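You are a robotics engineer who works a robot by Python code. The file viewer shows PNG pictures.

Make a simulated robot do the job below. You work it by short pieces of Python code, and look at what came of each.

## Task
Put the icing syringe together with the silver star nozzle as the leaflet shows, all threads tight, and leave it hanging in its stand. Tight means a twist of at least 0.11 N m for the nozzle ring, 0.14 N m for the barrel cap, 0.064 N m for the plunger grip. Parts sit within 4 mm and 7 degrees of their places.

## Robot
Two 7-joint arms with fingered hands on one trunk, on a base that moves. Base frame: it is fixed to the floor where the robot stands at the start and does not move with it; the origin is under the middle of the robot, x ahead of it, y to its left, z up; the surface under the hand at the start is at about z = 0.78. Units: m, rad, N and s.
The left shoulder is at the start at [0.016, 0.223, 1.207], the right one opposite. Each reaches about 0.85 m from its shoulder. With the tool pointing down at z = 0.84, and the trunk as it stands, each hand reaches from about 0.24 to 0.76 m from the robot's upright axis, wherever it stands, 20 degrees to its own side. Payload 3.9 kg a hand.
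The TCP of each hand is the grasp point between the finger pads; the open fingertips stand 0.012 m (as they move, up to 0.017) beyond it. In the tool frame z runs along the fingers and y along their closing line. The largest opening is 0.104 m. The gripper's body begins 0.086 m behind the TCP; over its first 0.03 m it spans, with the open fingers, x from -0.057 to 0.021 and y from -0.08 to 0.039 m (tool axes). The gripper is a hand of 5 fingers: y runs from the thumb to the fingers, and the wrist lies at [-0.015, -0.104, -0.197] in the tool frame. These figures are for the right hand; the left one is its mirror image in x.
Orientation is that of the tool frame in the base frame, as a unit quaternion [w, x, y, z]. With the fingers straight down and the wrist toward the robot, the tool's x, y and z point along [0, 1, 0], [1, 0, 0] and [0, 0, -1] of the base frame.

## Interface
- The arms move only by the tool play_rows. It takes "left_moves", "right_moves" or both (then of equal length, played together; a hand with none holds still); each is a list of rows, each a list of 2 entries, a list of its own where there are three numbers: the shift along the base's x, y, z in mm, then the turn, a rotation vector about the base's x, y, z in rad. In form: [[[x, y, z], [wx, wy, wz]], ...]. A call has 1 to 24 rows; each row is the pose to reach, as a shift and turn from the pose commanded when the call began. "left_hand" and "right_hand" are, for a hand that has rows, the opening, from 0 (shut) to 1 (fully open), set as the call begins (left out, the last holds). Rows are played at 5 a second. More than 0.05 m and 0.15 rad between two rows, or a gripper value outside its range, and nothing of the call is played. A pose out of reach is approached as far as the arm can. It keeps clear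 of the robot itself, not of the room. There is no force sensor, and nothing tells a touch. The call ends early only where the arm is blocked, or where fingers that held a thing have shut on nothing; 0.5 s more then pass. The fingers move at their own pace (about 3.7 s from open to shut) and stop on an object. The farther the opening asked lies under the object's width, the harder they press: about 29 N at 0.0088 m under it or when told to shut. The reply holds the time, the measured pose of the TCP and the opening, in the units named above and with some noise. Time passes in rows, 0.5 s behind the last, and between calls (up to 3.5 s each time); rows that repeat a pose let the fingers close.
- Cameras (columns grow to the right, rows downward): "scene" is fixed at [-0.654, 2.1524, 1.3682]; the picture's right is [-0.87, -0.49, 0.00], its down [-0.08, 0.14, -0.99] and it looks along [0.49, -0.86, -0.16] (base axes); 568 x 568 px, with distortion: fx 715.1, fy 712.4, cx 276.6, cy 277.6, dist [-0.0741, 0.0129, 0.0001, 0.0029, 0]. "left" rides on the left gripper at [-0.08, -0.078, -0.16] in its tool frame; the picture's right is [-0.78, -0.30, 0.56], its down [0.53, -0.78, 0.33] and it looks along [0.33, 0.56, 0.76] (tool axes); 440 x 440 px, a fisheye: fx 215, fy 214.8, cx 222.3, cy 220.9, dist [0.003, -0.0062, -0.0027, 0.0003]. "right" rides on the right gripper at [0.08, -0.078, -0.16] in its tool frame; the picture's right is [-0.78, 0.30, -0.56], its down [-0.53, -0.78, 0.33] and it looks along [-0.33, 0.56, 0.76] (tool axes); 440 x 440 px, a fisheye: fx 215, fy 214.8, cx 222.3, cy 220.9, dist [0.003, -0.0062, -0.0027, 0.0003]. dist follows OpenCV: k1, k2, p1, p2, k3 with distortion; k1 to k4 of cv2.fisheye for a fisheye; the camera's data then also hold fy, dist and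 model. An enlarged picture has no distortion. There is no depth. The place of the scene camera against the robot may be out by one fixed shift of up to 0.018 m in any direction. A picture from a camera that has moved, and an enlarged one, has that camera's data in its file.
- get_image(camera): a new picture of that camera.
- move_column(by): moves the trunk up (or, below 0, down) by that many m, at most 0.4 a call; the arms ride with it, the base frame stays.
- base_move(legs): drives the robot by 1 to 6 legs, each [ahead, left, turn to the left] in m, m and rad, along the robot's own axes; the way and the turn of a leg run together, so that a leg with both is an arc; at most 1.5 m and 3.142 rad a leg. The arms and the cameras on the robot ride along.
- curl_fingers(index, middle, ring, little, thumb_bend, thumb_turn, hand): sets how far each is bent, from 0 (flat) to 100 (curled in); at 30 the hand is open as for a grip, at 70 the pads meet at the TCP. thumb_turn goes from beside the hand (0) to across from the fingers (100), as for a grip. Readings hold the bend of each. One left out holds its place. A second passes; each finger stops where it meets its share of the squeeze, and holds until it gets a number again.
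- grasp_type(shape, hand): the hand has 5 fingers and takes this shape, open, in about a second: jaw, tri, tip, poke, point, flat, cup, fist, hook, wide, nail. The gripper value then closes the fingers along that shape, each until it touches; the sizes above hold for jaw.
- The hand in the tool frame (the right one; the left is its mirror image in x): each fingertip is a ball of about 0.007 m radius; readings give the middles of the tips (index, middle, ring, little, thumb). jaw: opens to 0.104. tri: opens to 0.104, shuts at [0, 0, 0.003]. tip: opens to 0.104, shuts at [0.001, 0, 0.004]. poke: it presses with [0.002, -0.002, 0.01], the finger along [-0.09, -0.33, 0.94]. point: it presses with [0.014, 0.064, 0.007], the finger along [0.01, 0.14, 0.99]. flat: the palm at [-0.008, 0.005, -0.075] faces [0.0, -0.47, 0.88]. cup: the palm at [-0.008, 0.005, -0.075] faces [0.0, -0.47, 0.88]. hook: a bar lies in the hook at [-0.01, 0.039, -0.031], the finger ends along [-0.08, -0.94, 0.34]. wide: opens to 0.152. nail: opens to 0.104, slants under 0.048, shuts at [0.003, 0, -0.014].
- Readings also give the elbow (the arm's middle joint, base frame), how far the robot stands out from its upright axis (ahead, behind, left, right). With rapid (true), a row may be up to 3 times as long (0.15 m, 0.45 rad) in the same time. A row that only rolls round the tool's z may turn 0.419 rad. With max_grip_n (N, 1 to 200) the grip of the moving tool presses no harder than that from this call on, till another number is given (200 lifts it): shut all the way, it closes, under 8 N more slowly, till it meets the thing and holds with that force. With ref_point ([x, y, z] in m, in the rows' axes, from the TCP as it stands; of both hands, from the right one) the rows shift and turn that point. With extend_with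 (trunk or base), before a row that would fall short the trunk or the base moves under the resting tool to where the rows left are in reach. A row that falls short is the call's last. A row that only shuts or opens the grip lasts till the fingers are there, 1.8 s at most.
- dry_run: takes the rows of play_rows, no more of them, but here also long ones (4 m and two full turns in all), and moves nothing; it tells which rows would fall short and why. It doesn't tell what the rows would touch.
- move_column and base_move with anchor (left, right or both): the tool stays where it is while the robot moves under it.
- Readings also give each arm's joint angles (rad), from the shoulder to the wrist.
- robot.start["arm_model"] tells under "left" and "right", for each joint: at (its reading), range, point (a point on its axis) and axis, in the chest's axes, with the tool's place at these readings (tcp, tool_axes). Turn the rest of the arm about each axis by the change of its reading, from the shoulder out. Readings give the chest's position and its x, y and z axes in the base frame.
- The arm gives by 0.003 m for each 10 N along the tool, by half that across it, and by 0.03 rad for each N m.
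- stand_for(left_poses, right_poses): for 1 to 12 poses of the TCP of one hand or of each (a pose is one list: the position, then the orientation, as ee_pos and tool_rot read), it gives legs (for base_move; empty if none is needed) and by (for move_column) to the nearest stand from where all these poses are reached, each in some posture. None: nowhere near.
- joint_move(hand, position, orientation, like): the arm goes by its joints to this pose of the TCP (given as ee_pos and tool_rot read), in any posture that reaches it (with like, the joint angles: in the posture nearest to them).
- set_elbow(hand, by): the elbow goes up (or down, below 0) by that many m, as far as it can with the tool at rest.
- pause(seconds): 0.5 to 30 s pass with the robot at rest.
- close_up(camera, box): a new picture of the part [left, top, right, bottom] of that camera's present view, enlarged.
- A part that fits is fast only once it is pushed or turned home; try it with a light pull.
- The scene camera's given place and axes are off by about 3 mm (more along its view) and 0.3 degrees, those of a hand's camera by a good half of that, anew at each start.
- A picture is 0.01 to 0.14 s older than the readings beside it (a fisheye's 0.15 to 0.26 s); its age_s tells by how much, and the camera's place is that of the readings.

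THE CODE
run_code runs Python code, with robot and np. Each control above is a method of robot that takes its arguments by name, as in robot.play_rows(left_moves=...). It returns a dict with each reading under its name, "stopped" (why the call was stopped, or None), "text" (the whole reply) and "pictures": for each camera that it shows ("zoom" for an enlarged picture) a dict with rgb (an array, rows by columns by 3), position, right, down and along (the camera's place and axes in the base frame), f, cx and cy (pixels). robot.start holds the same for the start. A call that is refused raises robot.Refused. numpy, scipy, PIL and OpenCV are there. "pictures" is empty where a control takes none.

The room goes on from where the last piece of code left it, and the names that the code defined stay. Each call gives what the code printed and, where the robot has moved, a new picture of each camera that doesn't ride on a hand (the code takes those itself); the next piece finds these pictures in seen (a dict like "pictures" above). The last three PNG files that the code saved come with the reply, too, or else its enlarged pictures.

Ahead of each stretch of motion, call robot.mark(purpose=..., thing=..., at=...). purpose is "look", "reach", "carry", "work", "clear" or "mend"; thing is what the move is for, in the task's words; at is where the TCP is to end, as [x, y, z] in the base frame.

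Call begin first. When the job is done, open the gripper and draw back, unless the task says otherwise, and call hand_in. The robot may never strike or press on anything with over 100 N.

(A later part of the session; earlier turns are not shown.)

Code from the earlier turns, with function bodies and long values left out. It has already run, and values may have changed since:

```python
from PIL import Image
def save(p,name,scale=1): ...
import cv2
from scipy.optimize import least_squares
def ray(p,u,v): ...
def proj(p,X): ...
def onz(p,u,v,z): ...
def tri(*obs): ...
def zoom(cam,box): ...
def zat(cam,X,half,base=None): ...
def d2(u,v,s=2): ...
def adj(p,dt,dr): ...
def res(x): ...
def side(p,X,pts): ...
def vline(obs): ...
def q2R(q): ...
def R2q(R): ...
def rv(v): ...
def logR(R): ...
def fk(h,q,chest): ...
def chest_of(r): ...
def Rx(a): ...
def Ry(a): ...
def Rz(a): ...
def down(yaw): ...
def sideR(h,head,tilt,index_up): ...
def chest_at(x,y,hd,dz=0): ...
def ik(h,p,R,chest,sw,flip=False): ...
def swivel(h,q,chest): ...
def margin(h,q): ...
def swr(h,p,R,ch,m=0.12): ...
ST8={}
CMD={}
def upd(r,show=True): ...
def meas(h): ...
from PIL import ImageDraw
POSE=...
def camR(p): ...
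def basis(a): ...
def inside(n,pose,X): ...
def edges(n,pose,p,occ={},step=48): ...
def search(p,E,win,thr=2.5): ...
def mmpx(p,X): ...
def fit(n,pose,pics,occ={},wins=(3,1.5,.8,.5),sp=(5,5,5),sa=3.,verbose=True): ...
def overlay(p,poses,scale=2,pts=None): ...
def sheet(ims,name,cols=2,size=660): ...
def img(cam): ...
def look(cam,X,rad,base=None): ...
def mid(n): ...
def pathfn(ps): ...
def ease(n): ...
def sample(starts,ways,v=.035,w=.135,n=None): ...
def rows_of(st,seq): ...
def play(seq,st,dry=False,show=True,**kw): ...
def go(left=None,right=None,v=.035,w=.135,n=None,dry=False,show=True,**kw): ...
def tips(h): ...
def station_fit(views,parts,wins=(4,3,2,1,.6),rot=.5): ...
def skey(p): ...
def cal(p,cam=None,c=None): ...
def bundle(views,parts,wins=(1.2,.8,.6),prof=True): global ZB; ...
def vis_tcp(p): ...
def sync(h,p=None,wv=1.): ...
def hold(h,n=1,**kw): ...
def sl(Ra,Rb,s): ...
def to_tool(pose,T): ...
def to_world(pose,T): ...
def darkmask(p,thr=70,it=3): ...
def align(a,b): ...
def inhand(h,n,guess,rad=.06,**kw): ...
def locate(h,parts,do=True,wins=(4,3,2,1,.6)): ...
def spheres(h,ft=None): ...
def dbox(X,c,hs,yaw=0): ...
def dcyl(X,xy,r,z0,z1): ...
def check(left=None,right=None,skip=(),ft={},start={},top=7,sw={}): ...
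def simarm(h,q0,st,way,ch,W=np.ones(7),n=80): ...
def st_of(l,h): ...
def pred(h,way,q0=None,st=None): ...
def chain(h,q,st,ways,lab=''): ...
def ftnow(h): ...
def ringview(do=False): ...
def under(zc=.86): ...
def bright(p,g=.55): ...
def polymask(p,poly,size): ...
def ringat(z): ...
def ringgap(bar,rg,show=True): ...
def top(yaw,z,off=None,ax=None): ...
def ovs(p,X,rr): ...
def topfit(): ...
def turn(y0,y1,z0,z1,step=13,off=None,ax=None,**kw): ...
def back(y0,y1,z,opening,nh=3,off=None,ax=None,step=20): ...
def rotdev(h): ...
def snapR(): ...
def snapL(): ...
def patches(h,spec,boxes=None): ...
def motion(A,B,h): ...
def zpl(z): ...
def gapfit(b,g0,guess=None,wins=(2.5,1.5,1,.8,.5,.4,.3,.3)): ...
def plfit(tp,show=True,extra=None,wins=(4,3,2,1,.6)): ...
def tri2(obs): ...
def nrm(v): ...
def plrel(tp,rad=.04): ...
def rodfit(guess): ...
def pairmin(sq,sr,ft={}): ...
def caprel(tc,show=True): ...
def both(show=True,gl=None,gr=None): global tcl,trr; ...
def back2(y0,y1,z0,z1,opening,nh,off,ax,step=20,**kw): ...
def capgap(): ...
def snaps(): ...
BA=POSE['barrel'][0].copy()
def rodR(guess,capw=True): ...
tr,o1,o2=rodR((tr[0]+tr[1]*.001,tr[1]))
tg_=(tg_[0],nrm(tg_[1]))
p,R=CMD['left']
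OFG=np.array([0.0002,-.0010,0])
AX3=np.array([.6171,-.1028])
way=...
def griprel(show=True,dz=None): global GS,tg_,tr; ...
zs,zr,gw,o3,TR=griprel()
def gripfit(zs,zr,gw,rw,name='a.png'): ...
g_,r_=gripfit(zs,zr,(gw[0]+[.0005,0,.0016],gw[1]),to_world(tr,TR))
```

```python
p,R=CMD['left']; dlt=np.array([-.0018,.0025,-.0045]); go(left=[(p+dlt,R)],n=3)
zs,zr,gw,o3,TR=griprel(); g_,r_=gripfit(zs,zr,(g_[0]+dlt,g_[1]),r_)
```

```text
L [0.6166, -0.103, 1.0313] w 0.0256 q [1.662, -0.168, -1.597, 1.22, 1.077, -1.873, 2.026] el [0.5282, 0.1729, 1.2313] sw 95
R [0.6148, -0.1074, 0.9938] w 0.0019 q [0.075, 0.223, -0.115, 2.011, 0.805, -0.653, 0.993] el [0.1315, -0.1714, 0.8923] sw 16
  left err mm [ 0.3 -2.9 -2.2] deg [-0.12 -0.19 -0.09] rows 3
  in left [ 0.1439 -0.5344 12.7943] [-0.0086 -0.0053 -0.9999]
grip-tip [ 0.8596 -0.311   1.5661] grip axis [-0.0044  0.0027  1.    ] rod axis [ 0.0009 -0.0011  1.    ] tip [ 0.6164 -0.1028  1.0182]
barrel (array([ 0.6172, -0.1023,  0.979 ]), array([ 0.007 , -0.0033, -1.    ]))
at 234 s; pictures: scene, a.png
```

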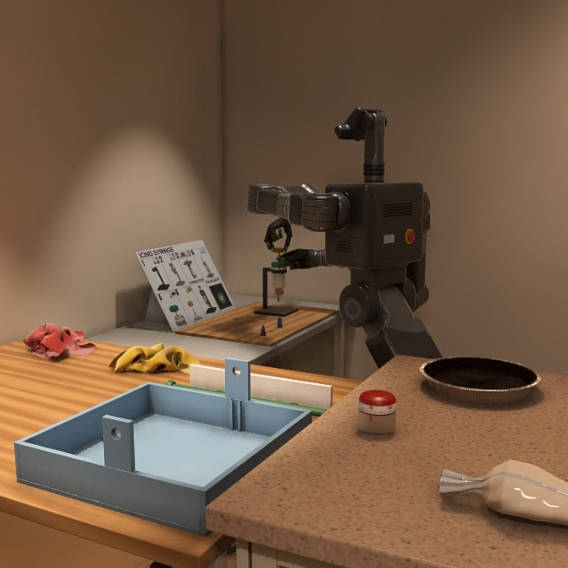

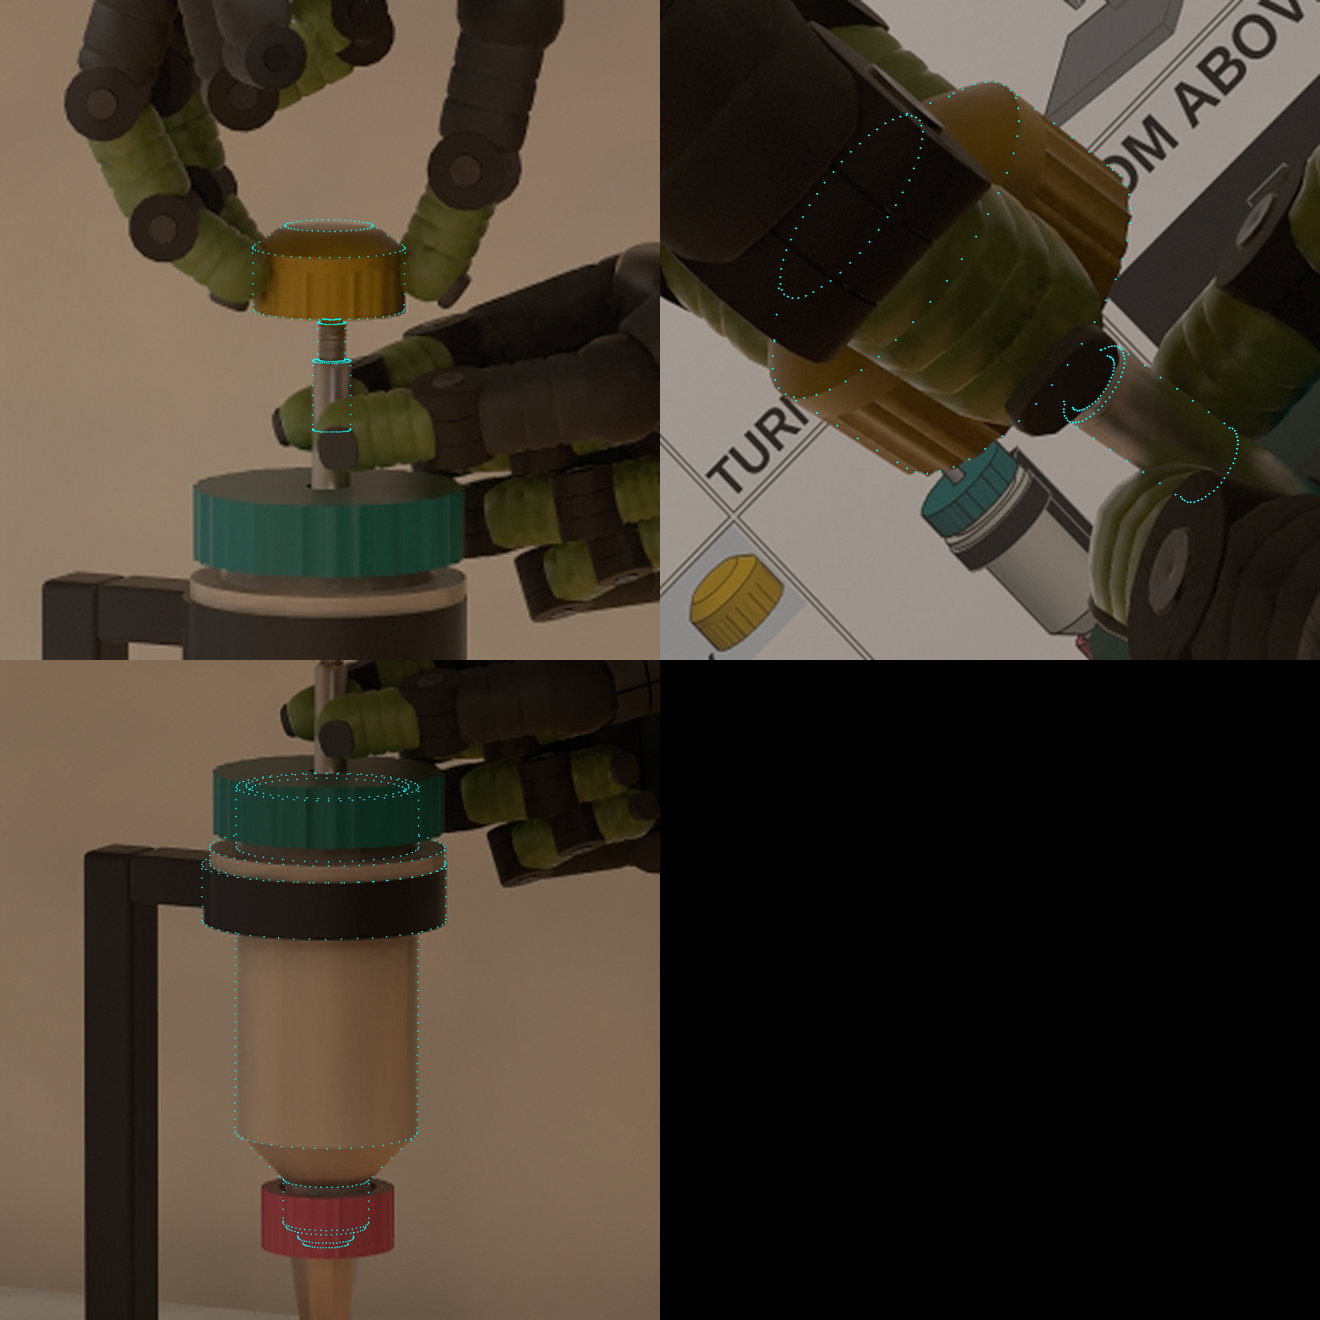

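```python
p,R=CMD['left']; dlt=np.array([-.0007,.0003,-.0055]); go(left=[(p+[-.0007,.0003,-.001],R),(p+dlt,R)],n=4); print(ST8['left_fingertips'])
zs,zr,gw,o3,TR=griprel(); g_,r_=gripfit(zs,zr,(g_[0]+dlt,g_[1]),r_)
```

```text
L [0.6164, -0.1012, 1.0273] w 0.0257 q [1.653, -0.162, -1.6, 1.232, 1.07, -1.871, 2.035] el [0.5286, 0.1734, 1.2242] sw 95
R [0.6156, -0.1067, 0.9932] w 0.0026 q [0.075, 0.223, -0.117, 2.011, 0.805, -0.651, 0.993] el [0.1315, -0.1714, 0.8923] sw 16
  left err mm [ 0.8 -1.4 -0.7] deg [-0.12 -0.19 -0.09] rows 4
[[-0.0092, 0.0197, 0.004], [0.009, 0.0187, 0.0026], [0.0249, -0.0051, -0.0661], [0.0365, -0.0055, -0.0704], [0.0004, -0.0212, 0.003]]
  in left [ 0.1099 -0.421  12.6909] [ 0.0076 -0.0041 -1.    ]
grip-tip [-1.1216  0.567  -2.131 ] grip axis [-0.0061  0.0015  1.    ] rod axis [ 0.0015 -0.0026  1.    ] tip [ 0.6168 -0.103   1.0177]
barrel (array([ 0.6172, -0.1023,  0.979 ]), array([ 0.007 , -0.0032, -1.    ]))
at 235 s; pictures: scene, a.png
```

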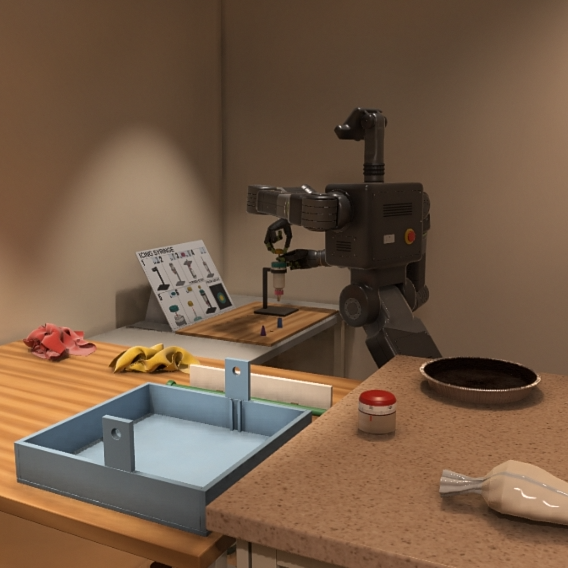

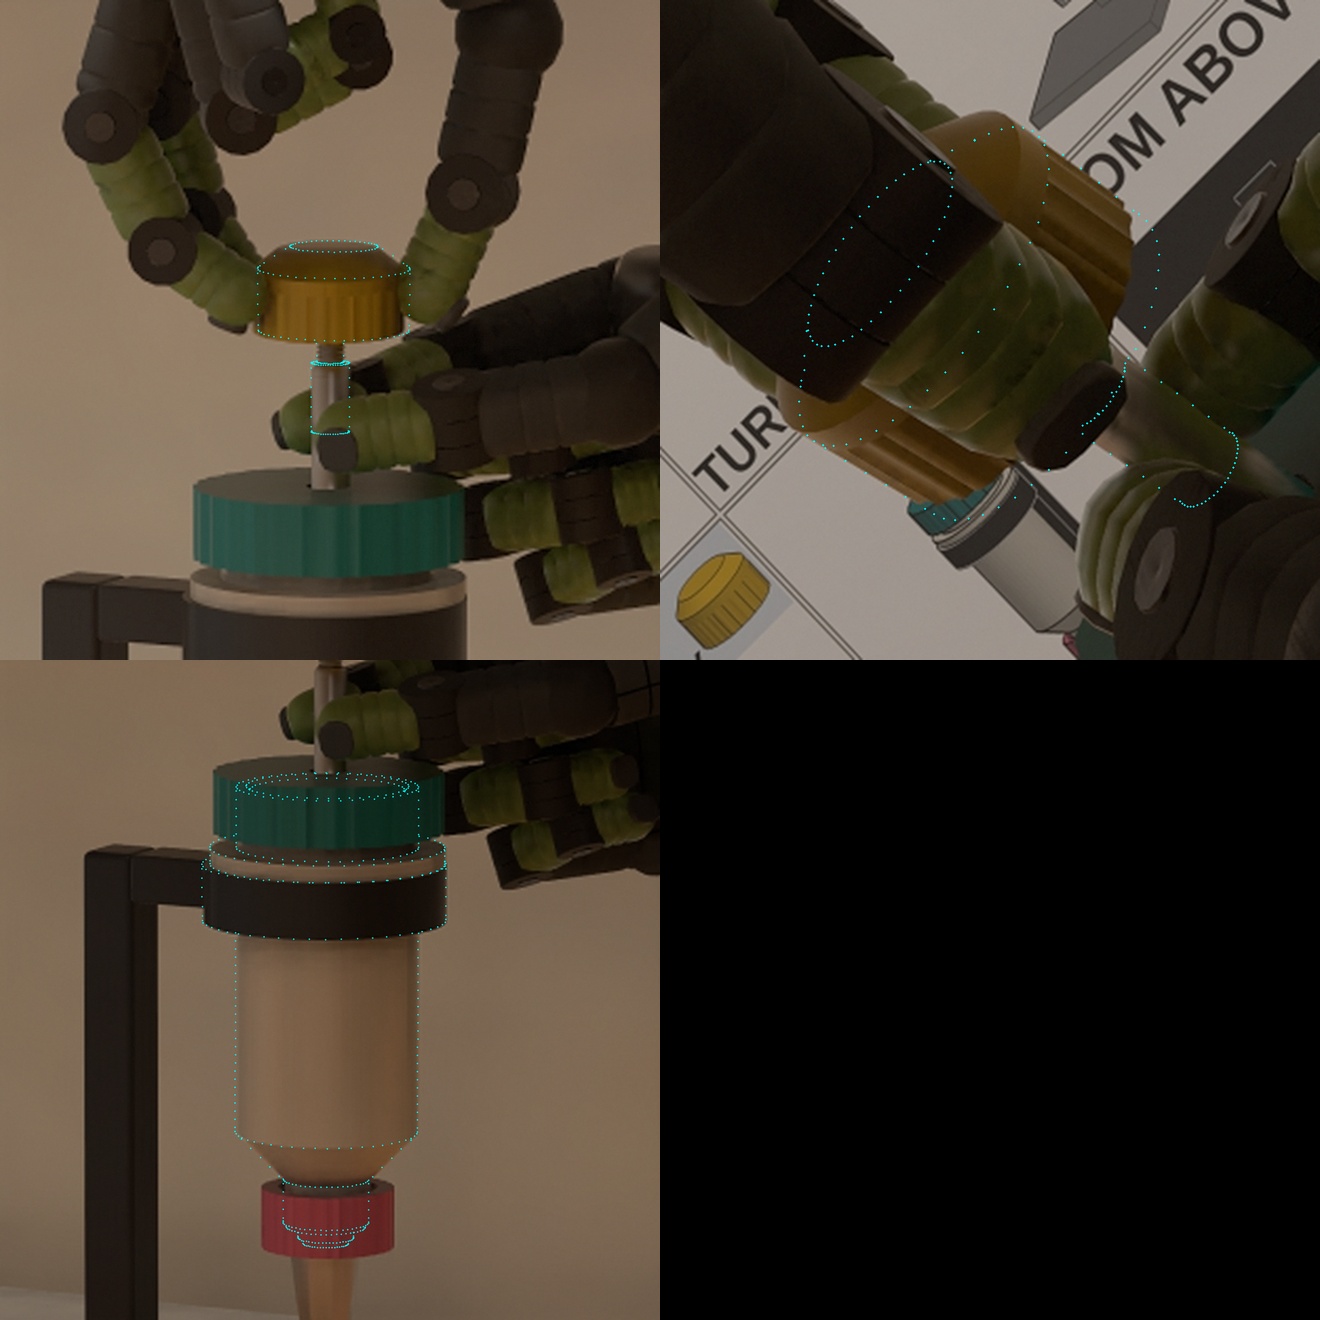

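```python
def yellow(p):
    a=np.asarray(p['rgb']).astype(float); r,g,b=a[...,0]+1,a[...,1],a[...,2]
    return (b/r<.42)&(g/r>.5)&(g/r<.76)&(r>35)
def fitc(n,pose,pic,keep,occ={},wins=(2,1.5,1,.6,.4,.3),sp=(3,3,3),sa=.5):
    p=cal(pic); o0,a0=pose; o,a=np.array(o0,float),nrm(a0); los=nrm(o-p['position']); e3,e4=basis(los); B=np.stack([e3,e4,los])
    for w in wins:
        m=search(p,edges(n,(o,a),p,occ,step=120),max(1.5,w*mmpx(p,o)),thr=3); k=keep(m); m={q:v[k] for q,v in m.items()}; e1,e2=basis(a); wt=np.where(m['I']!=m['J'],2.,1.)
        def f(x):
            R=rv((x[3]*e1+x[4]*e2)*np.pi/180); r=((proj(p,(m['X']-o)@R.T+o+x[:3]/1e3)-m['t'])*m['n']).sum(1); sc=max(.7,w*1.5)
            return np.r_[wt*np.sign(r)*sc*np.sqrt(np.log1p((r/sc)**2)),3*B@(o+x[:3]/1e3-o0)*1e3/np.array(sp),3*np.rad2deg(R@a-nrm(a0))/sa]
        x=least_squares(f,np.zeros(5)).x; a=nrm(rv((x[3]*e1+x[4]*e2)*np.pi/180)@a); o=o+x[:3]/1e3
    return (o,a),m
def gr2(g0,r0,show=True):
    zs=look('scene',[AX3[0],AX3[1],1.012],.03); zr=look('right',[AX3[0],AX3[1],1.018],.028); out=[]; A=[];bb=[]
    for z in(zs,zr):
        M=cv2.dilate(cv2.morphologyEx(yellow(z).astype(np.uint8),cv2.MORPH_OPEN,np.ones((5,5))),np.ones((7,7)))>0
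        ky=lambda m: M[m['t'][:,1].round().astype(int).clip(0,M.shape[0]-1),m['t'][:,0].round().astype(int).clip(0,M.shape[0]-1)]&(m['rh'][:,0]>.015)
        zb=bright(z,.7); g,mg=fitc('grip',g0,zb,ky,wins=(2.5,2,1.5,1,.6,.4,.3),sp=(4,4,.3),sa=1.)
        r,mr=fitc('rod',r0,zb,lambda m:(m['rh'][:,1]>.1025)&((m['I']!=m['J'])|(z is zs)),{'grip':g},wins=(1.5,1,.6,.4,.3),sp=(3,3,.3),sa=.2)
        los=nrm(g[0]-z['position']); hz=nrm(np.cross(los,[0,0,1])); d=g[0]-r[0]-r[1]*.1245; A.append(hz[:2]); bb.append(d@hz)
        im=overlay(zb,{'grip':g,'rod':r}); dr=ImageDraw.Draw(im)
        for u,v in np.r_[mg['t'],mr['t']]*2+.5: dr.point([u,v],fill=(255,0,0))
        out.append((g,r,im,g[1]@hz))
    xy=np.linalg.solve(np.array(A),bb); g,r=out[0][:2]; tl=np.linalg.solve(np.array(A),[out[0][3],out[1][3]])
    print('grip-tip xy',xy*1e3,'z %.2f'%((g[0]-r[0])[2]*1e3-124.5),'grip z %.4f tip z %.4f'%(g[0][2],r[0][2]+.1245),'tilt deg',np.rad2deg(tl).round(1))
    if show: sheet([out[0][2].crop((330,250,810,730)),out[1][2]],'a.png',2,760)
    return g,r,zs,zr
g_,r_,zs,zr=gr2((np.array([.6167,-.1028,1.0152]),np.array([0,0,1.])),r_)
```

```text
grip-tip xy [0.8828 1.3601] z -3.02 grip z 1.0148 tip z 1.0179 tilt deg [-0.7  1.2]
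at 235 s; pictures: a.png
```

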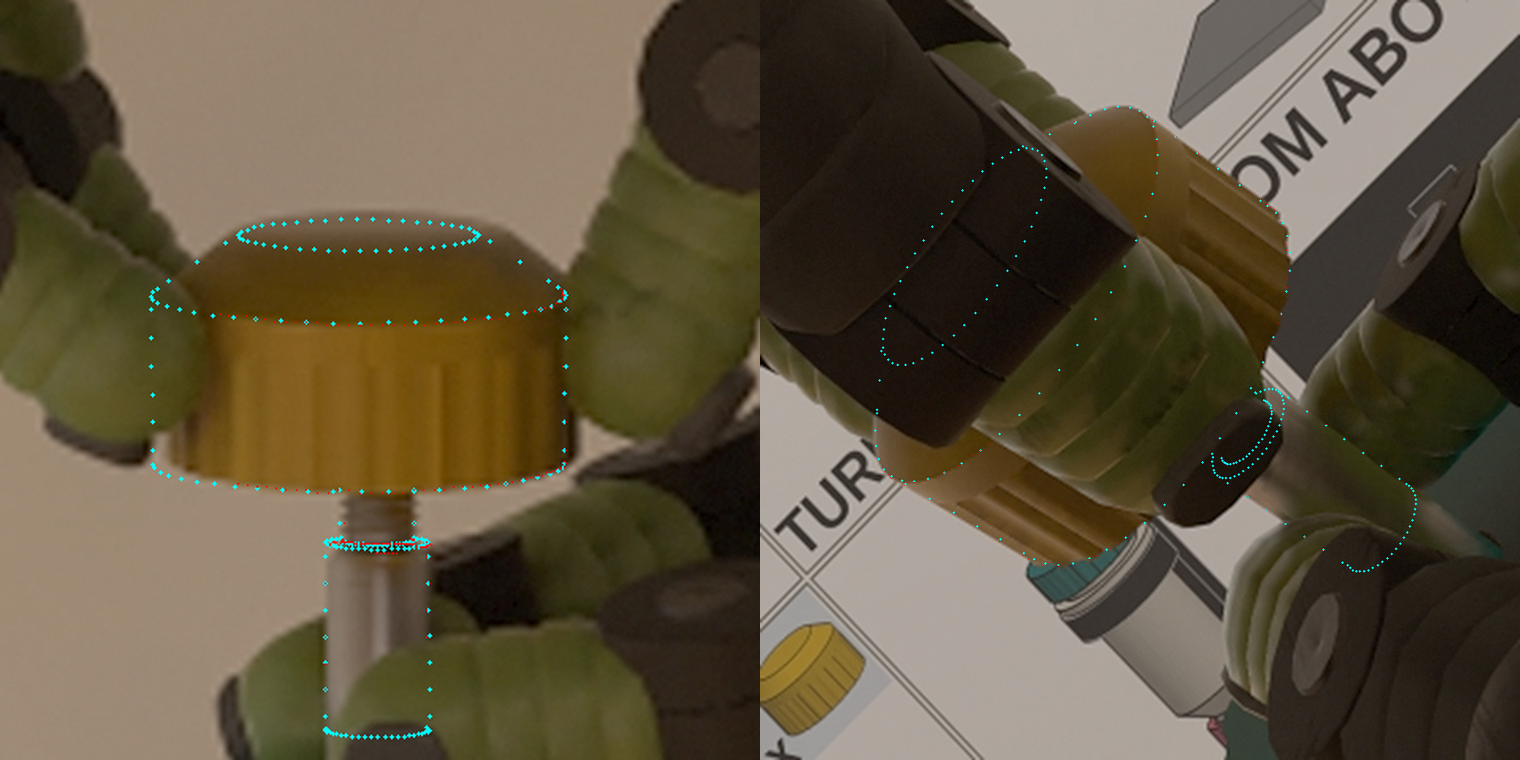

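```python
def yellow(p):
    a=cv2.GaussianBlur(np.asarray(p['rgb']).astype(float),(0,0),1.); r,g,b=a[...,0]+1,a[...,1],a[...,2]
    m=((b/r<.42)&(g/r>.5)&(g/r<.76)&(r>22)).astype(np.uint8); m=cv2.morphologyEx(m,cv2.MORPH_OPEN,np.ones((5,5)))
    return cv2.dilate(m,np.ones((7,7)))>0
g_,r_,zs,zr=gr2((np.array([.6168,-.1024,1.0148]),np.array([0,0,1.])),r_,False)
dxy=(g_[0]-r_[0]-r_[1]*.1245)[:2]; dxy=np.clip(-dxy*.8,-.0008,.0008)
p,R=CMD['left']; go(left=[(p+np.r_[dxy,-.0012],R)],n=2); print(ST8['left_fingertips'],ST8['right_fingertips'])
g_,r_,zs,zr=gr2((g_[0]+np.r_[dxy*.5,-.0008],np.array([0,0,1.])),r_); g_,r_,zs,zr=gr2(g_,r_)
```

```text
grip-tip xy [0.8289 1.4291] z -2.97 grip z 1.0149 tip z 1.0178 tilt deg [-0.3  0.6]
L [0.6155, -0.1016, 1.0252] w 0.0257 q [1.648, -0.166, -1.604, 1.229, 1.068, -1.869, 2.037] el [0.5264, 0.1715, 1.2262] sw 95
R [0.6149, -0.1066, 0.9938] w 0.0026 q [0.075, 0.223, -0.117, 2.011, 0.805, -0.651, 0.993] el [0.1322, -0.1717, 0.891] sw 16
  left err mm [ 0.7 -1.  -1.6] deg [-0.12 -0.19 -0.09] rows 2
[[-0.0096, 0.0198, 0.0038], [0.0081, 0.0189, 0.0032], [0.0249, -0.0051, -0.0661], [0.0365, -0.0055, -0.0704], [-0.0017, -0.0211, 0.0033]] [[0.0007, 0.0089, 0.0044], [-0.0084, -0.0022, -0.0589], [-0.0248, -0.0048, -0.0651], [-0.0365, -0.0054, -0.0697], [0.0013, -0.0086, 0.0026]]
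grip-tip xy [0.1144 1.1935] z -5.74 grip z 1.0127 tip z 1.0184 tilt deg [-0.9  0.1]
grip-tip xy [0.2204 1.1626] z -6.86 grip z 1.0127 tip z 1.0196 tilt deg [-1.3 -0. ]
at 235 s; pictures: scene, a.png
```

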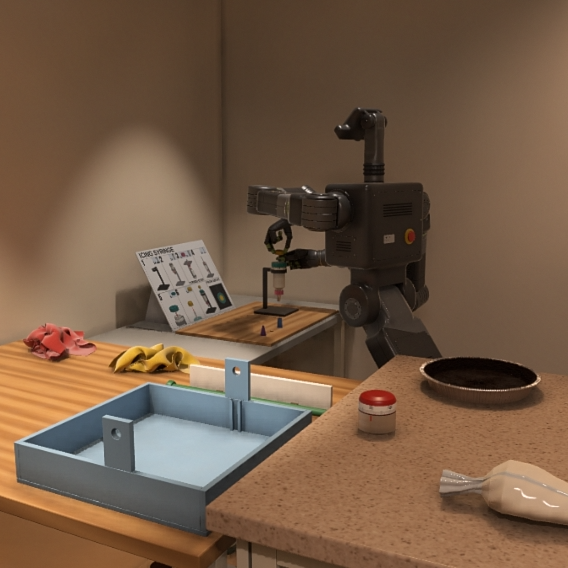

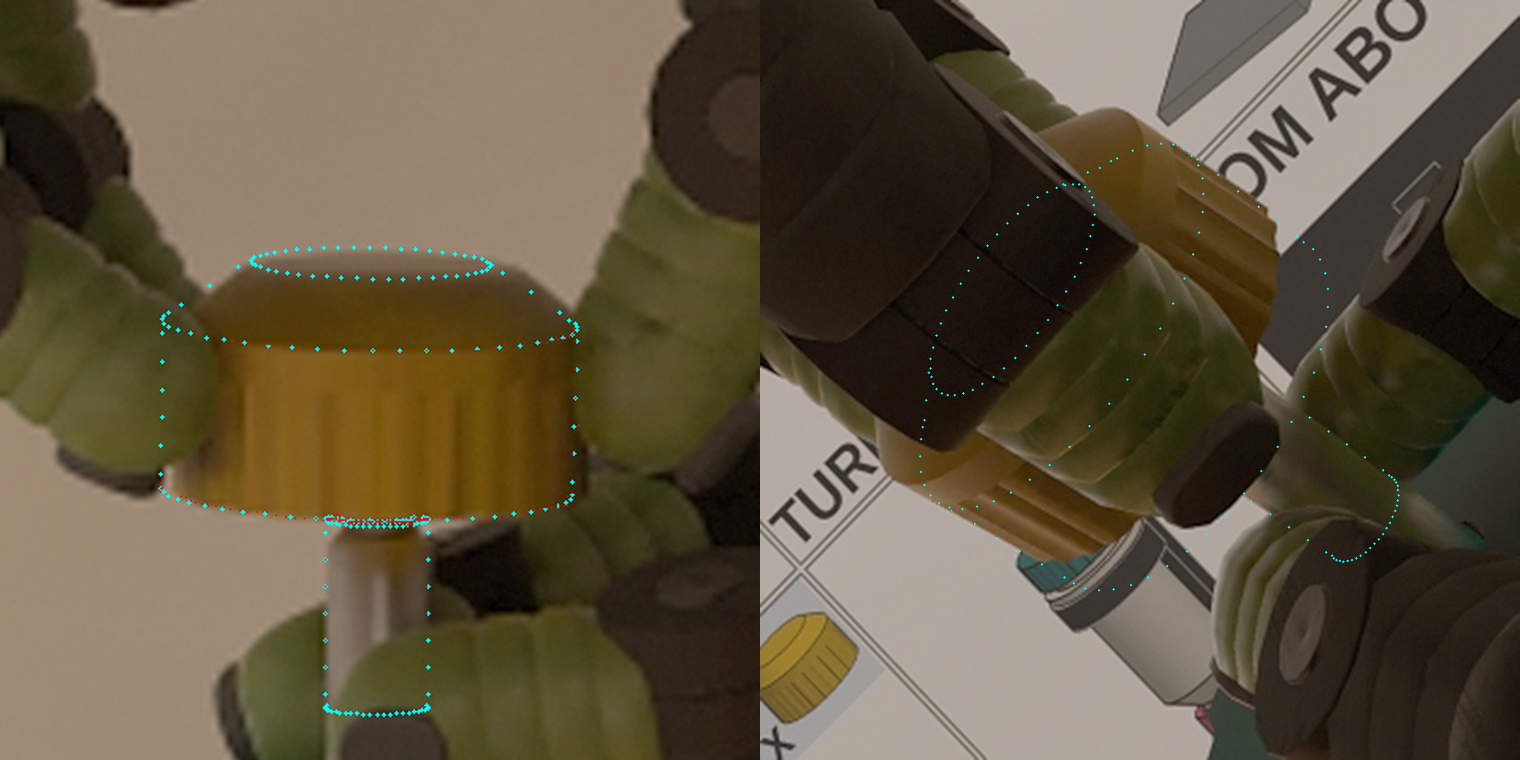

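```python
def snapG():
    return bright(look('scene',[AX3[0],AX3[1],1.005],.03),.7),bright(zoom('right',[168,222,248,302]),.7),bright(zoom('left',[185,215,275,305]),.7)
G0=snapG()
robot.mark(purpose='work',thing='plunger grip',at=[float(x) for x in CMD['left'][0]-[0,0,.002]])
hold('right',1,max_grip_n=24)
G1=snapG(); sheet(list(G0)+list(G1),'a.png',3,560)
```

```text
right t 236.1 w 0.0015 [69.0, 100.0, 100.0, 100.0, 69.0, 100.0] [[0.0014, 0.0075, 0.0038], [-0.0074, -0.0024, -0.0582], [-0.0248, -0.0048, -0.0651], [-0.0365, -0.0054, -0.0697], [0.0009, -0.0076, 0.0021]] [0.6148, -0.1066, 0.9937]
at 236 s; pictures: scene, a.png
```

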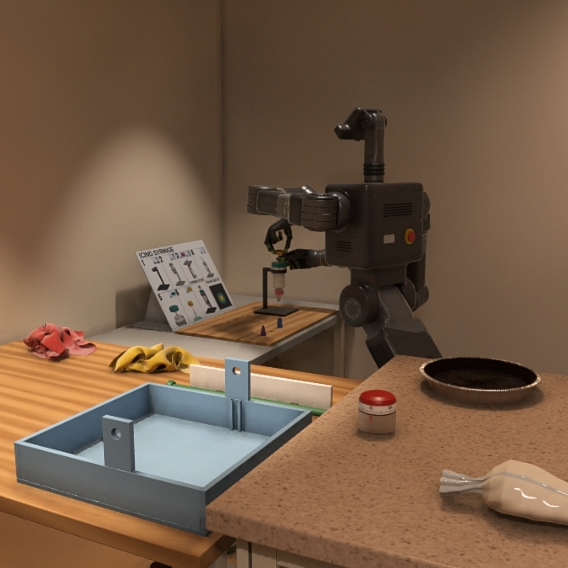

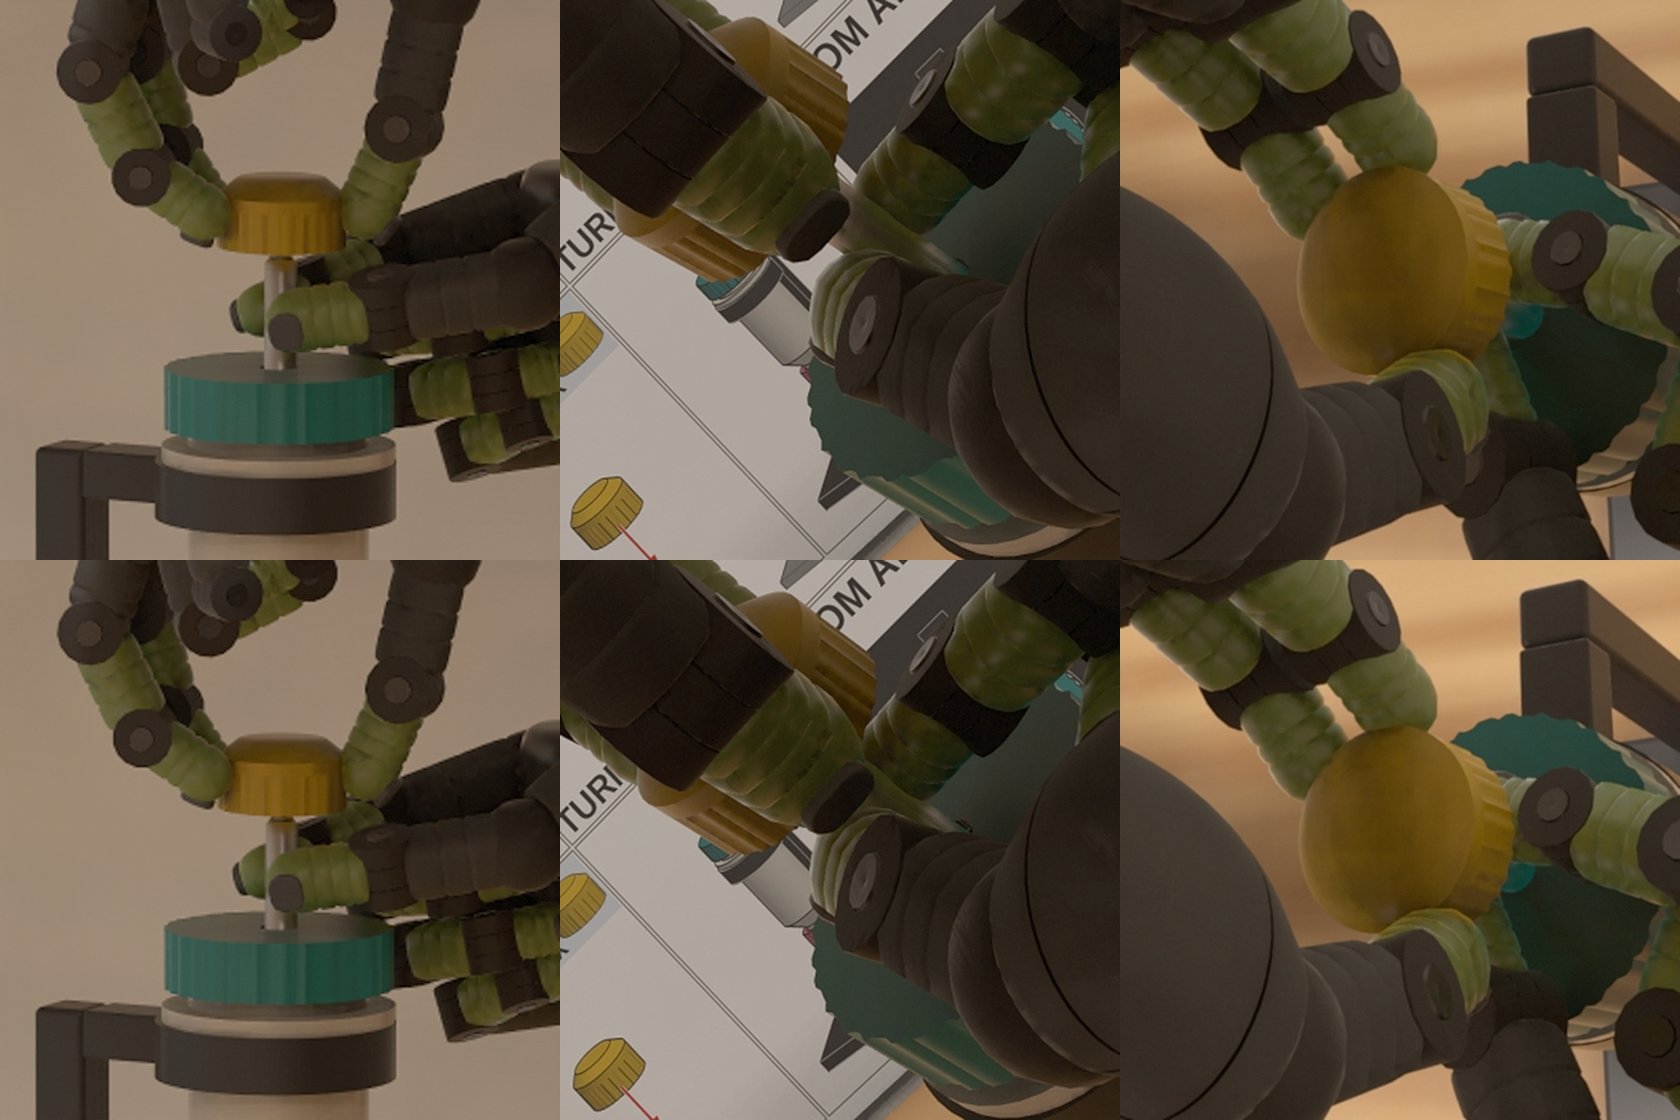

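```python
tg_,o3=inhand('left','grip',tg_,.035,wins=(2,1,.6,.4),sp=(3,3,1),sa=2,verbose=False); tg_=(tg_[0],nrm(tg_[1]))
OFG=np.array([0.0,-.0007,0]); p,R=CMD['left']; AX4=(p+R@np.r_[tg_[0][:2],0])[:2]; zg=p[2]; print(AX4,zg)
def gripz():
    zs=bright(look('scene',[AX3[0],AX3[1],1.005],.03),.7); a=np.asarray(zs['rgb']).astype(float); q=cal(zs)
    u0,v0=proj(q,np.array([.6166,-.1028,1.0]))[0]; s=mmpx(q,np.array([.6166,-.1028,1.0]))
    im=Image.fromarray(a.astype(np.uint8)).crop((int(u0-25*s),int(v0-32*s),int(u0+25*s),int(v0+18*s))).resize((750,750),Image.BICUBIC); d=ImageDraw.Draw(im)
    for k in range(-15,31,5): y=(32-k)*15; d.line([0,y,25,y],fill=(255,255,255)); d.text((28,y-5),'%d'%(1000+k),fill=(255,255,255))
    return im
I0=gripz()
n=15; s=ease(n); seq=[top(25,zg-.0007,OFG,AX4)]+[top(25-175*t,zg-.001-.0006*t,OFG,AX4) for t in s]
play({'left':seq},{'left':CMD['left']}); zg-=.0016
print(ST8['left_fingertips'],ST8['right_fingertips']); rotdev('left'); rotdev('right')
tg_,o3=inhand('left','grip',tg_,.035,wins=(2,1,.6,.4),sp=(3,3,1),sa=2,verbose=False); tg_=(tg_[0],nrm(tg_[1]))
G2=snapG(); I1=gripz(); sheet(list(G2),'a.png',3,560); sheet([I0,I1],'b.png',2,750)
```

```text
in left [-0.3629 -0.5131 12.653 ] [ 0.0055 -0.0073 -1.    ]
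[ 0.6145 -0.1011] 1.0268
L [0.6135, -0.1036, 1.0233] w 0.0245 q [1.587, -0.126, -1.47, 0.6, 2.136, -1.634, -1.569] el [0.5357, 0.182, 1.2086] sw 85
R [0.614, -0.1064, 0.9935] w 0.0008 q [0.077, 0.222, -0.113, 2.021, 0.799, -0.661, 1.0] el [0.1318, -0.1702, 0.891] sw 15
  left err mm [-0.4 -2.1 -1.9] deg [-0.14  0.21 -0.  ] rows 16
[[-0.0088, 0.0185, 0.004], [0.0087, 0.0178, 0.0044], [0.0249, -0.0051, -0.0661], [0.0365, -0.0055, -0.0704], [0.0004, -0.022, 0.0036]] [[0.002, 0.0068, 0.0036], [-0.0074, -0.0024, -0.0582], [-0.0252, -0.0041, -0.0654], [-0.0365, -0.0054, -0.0697], [0.0008, -0.0077, 0.0033]]
  dev left [-2.9  3.  -0.4] about wrist line 1.1 mrad q [2.136, -1.634, -1.569]
  dev right [-0.6 -1.1  0.2] about wrist line -1.0 mrad q [0.799, -0.661, 1.0]
  in left [ 0.7389 -1.5497 12.4062] [-0.0185  0.0072 -0.9998]
at 240 s; pictures: scene, a.png, b.png
```

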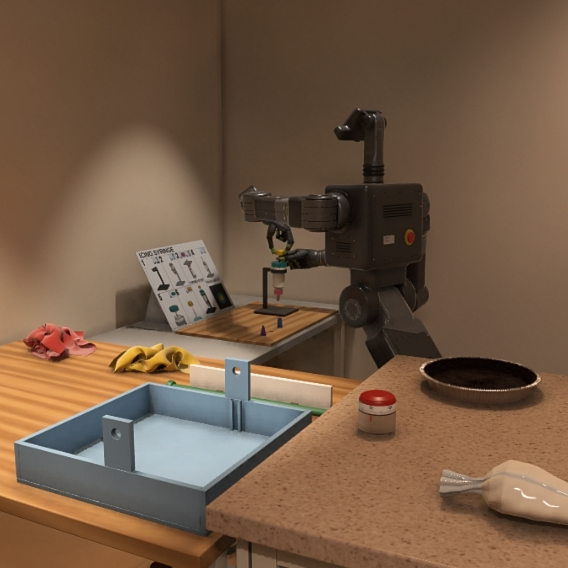

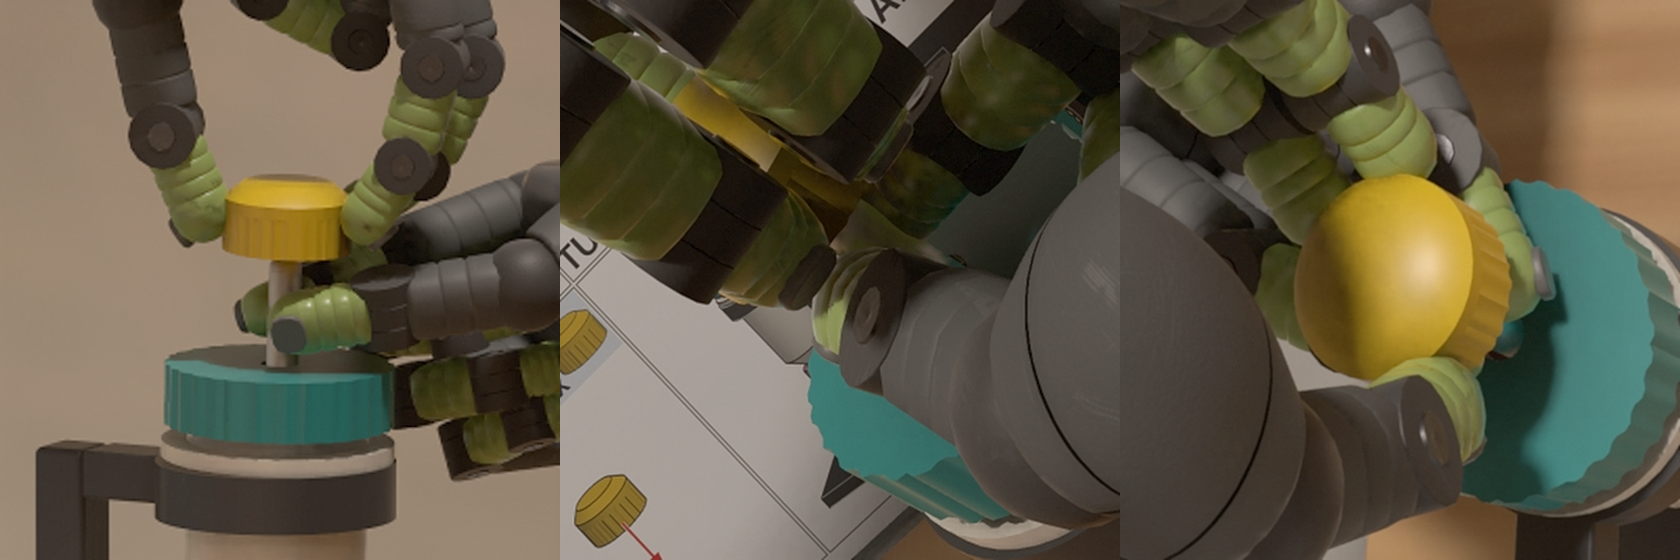

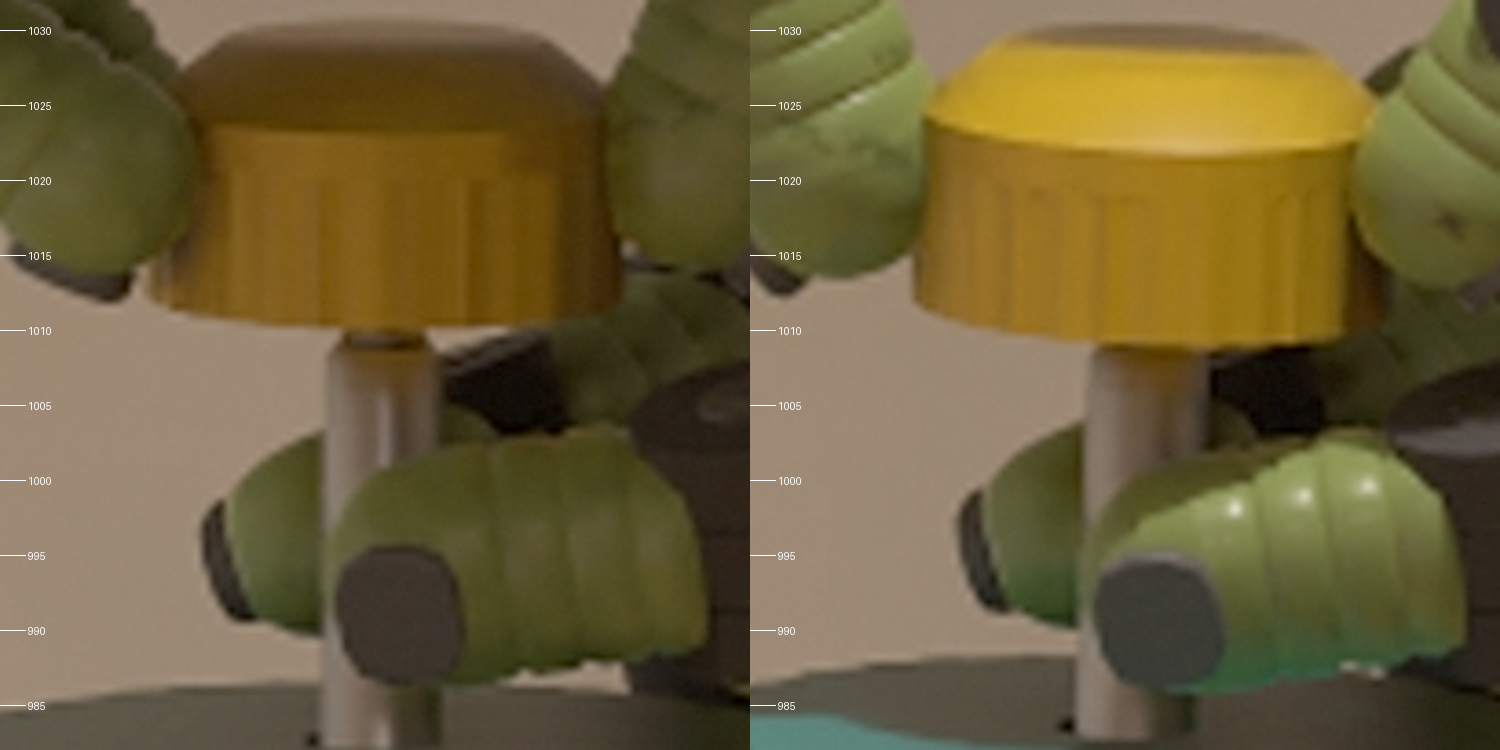

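```python
def barfit():
    zb=look('scene',BA-[0,0,.06],.09); b_=fit('barrel',POSE['barrel'],[zb],{'cap':POSE['cap'],'stand':POSE['stand'],'ring':POSE['ring']},wins=(4,3,2,1,.6,.4),sp=(1,1,2),sa=2,verbose=False); print('barrel',b_[0],'tilt deg',np.rad2deg(b_[1][:2]).round(1)); return overlay(zb,{'barrel':b_,'stand':POSE['stand']})
B0=barfit()
def backg(y0,y1,z0,z1,opening,nh=3):
    n=int(np.ceil(abs(y1-y0)/20))+1
    seq=[CMD['left']]*(nh-1)+[top(y0,(z0+z1)/2,OFG,AX4)]+[top(y0+(y1-y0)*t,z1,OFG,AX4) for t in ease(n)]
    return play({'left':seq},{'left':CMD['left']},left_hand=opening)
backg(-150,25,zg,zg+.0012,.36); zg+=.0012
print(ST8['left_fingertips'],ST8['right_fingertips']); rotdev('left'); rotdev('right')
tg_,o3=inhand('left','grip',(np.array([0,-.0005,.0136]),np.array([0,0,-1.])),.035,wins=(3,2,1,.6,.4),sp=(3,3,1),sa=2,verbose=False); tg_=(tg_[0],nrm(tg_[1]))
G3=snapG(); I2=gripz(); B1=barfit(); sheet(list(G3),'a.png',3,560); sheet([I1,I2,B0,B1],'b.png',2,700)
```

```text
barrel [ 0.6162 -0.1009  0.9803] tilt deg [ 2.  -1.1]
L [0.6166, -0.1017, 1.0243] w 0.0363 q [1.696, -0.164, -1.663, 1.232, 1.143, -1.824, 2.061] el [0.525, 0.1724, 1.2405] sw 99
R [0.6149, -0.1068, 0.993] w 0.0007 q [0.077, 0.222, -0.115, 2.014, 0.801, -0.656, 0.995] el [0.1329, -0.1718, 0.8904] sw 15
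  left err mm [ 1.5 -0.9 -2.1] deg [-0.22 -0.13 -0.09] rows 13
[[-0.0088, 0.0246, 0.0042], [0.0099, 0.0264, 0.0039], [0.0255, -0.0064, -0.0562], [0.0371, -0.0077, -0.0613], [0.0001, -0.027, 0.0026]] [[0.0008, 0.0078, 0.0044], [-0.0079, -0.0021, -0.0591], [-0.0252, -0.0041, -0.0654], [-0.0365, -0.0054, -0.0697], [0.001, -0.0078, 0.0028]]
  dev left [-4.9 -1.8  0.3] about wrist line -2.7 mrad q [1.143, -1.824, 2.061]
  dev right [-1.3 -1.1 -1.1] about wrist line -1.6 mrad q [0.801, -0.656, 0.995]
  in left [-0.9654 -1.8275 13.5234] [-0.0004 -0.0079 -1.    ]
barrel [ 0.6169 -0.1024  0.9791] tilt deg [ 0.4 -0.3]
at 244 s; pictures: scene, a.png, b.png
```

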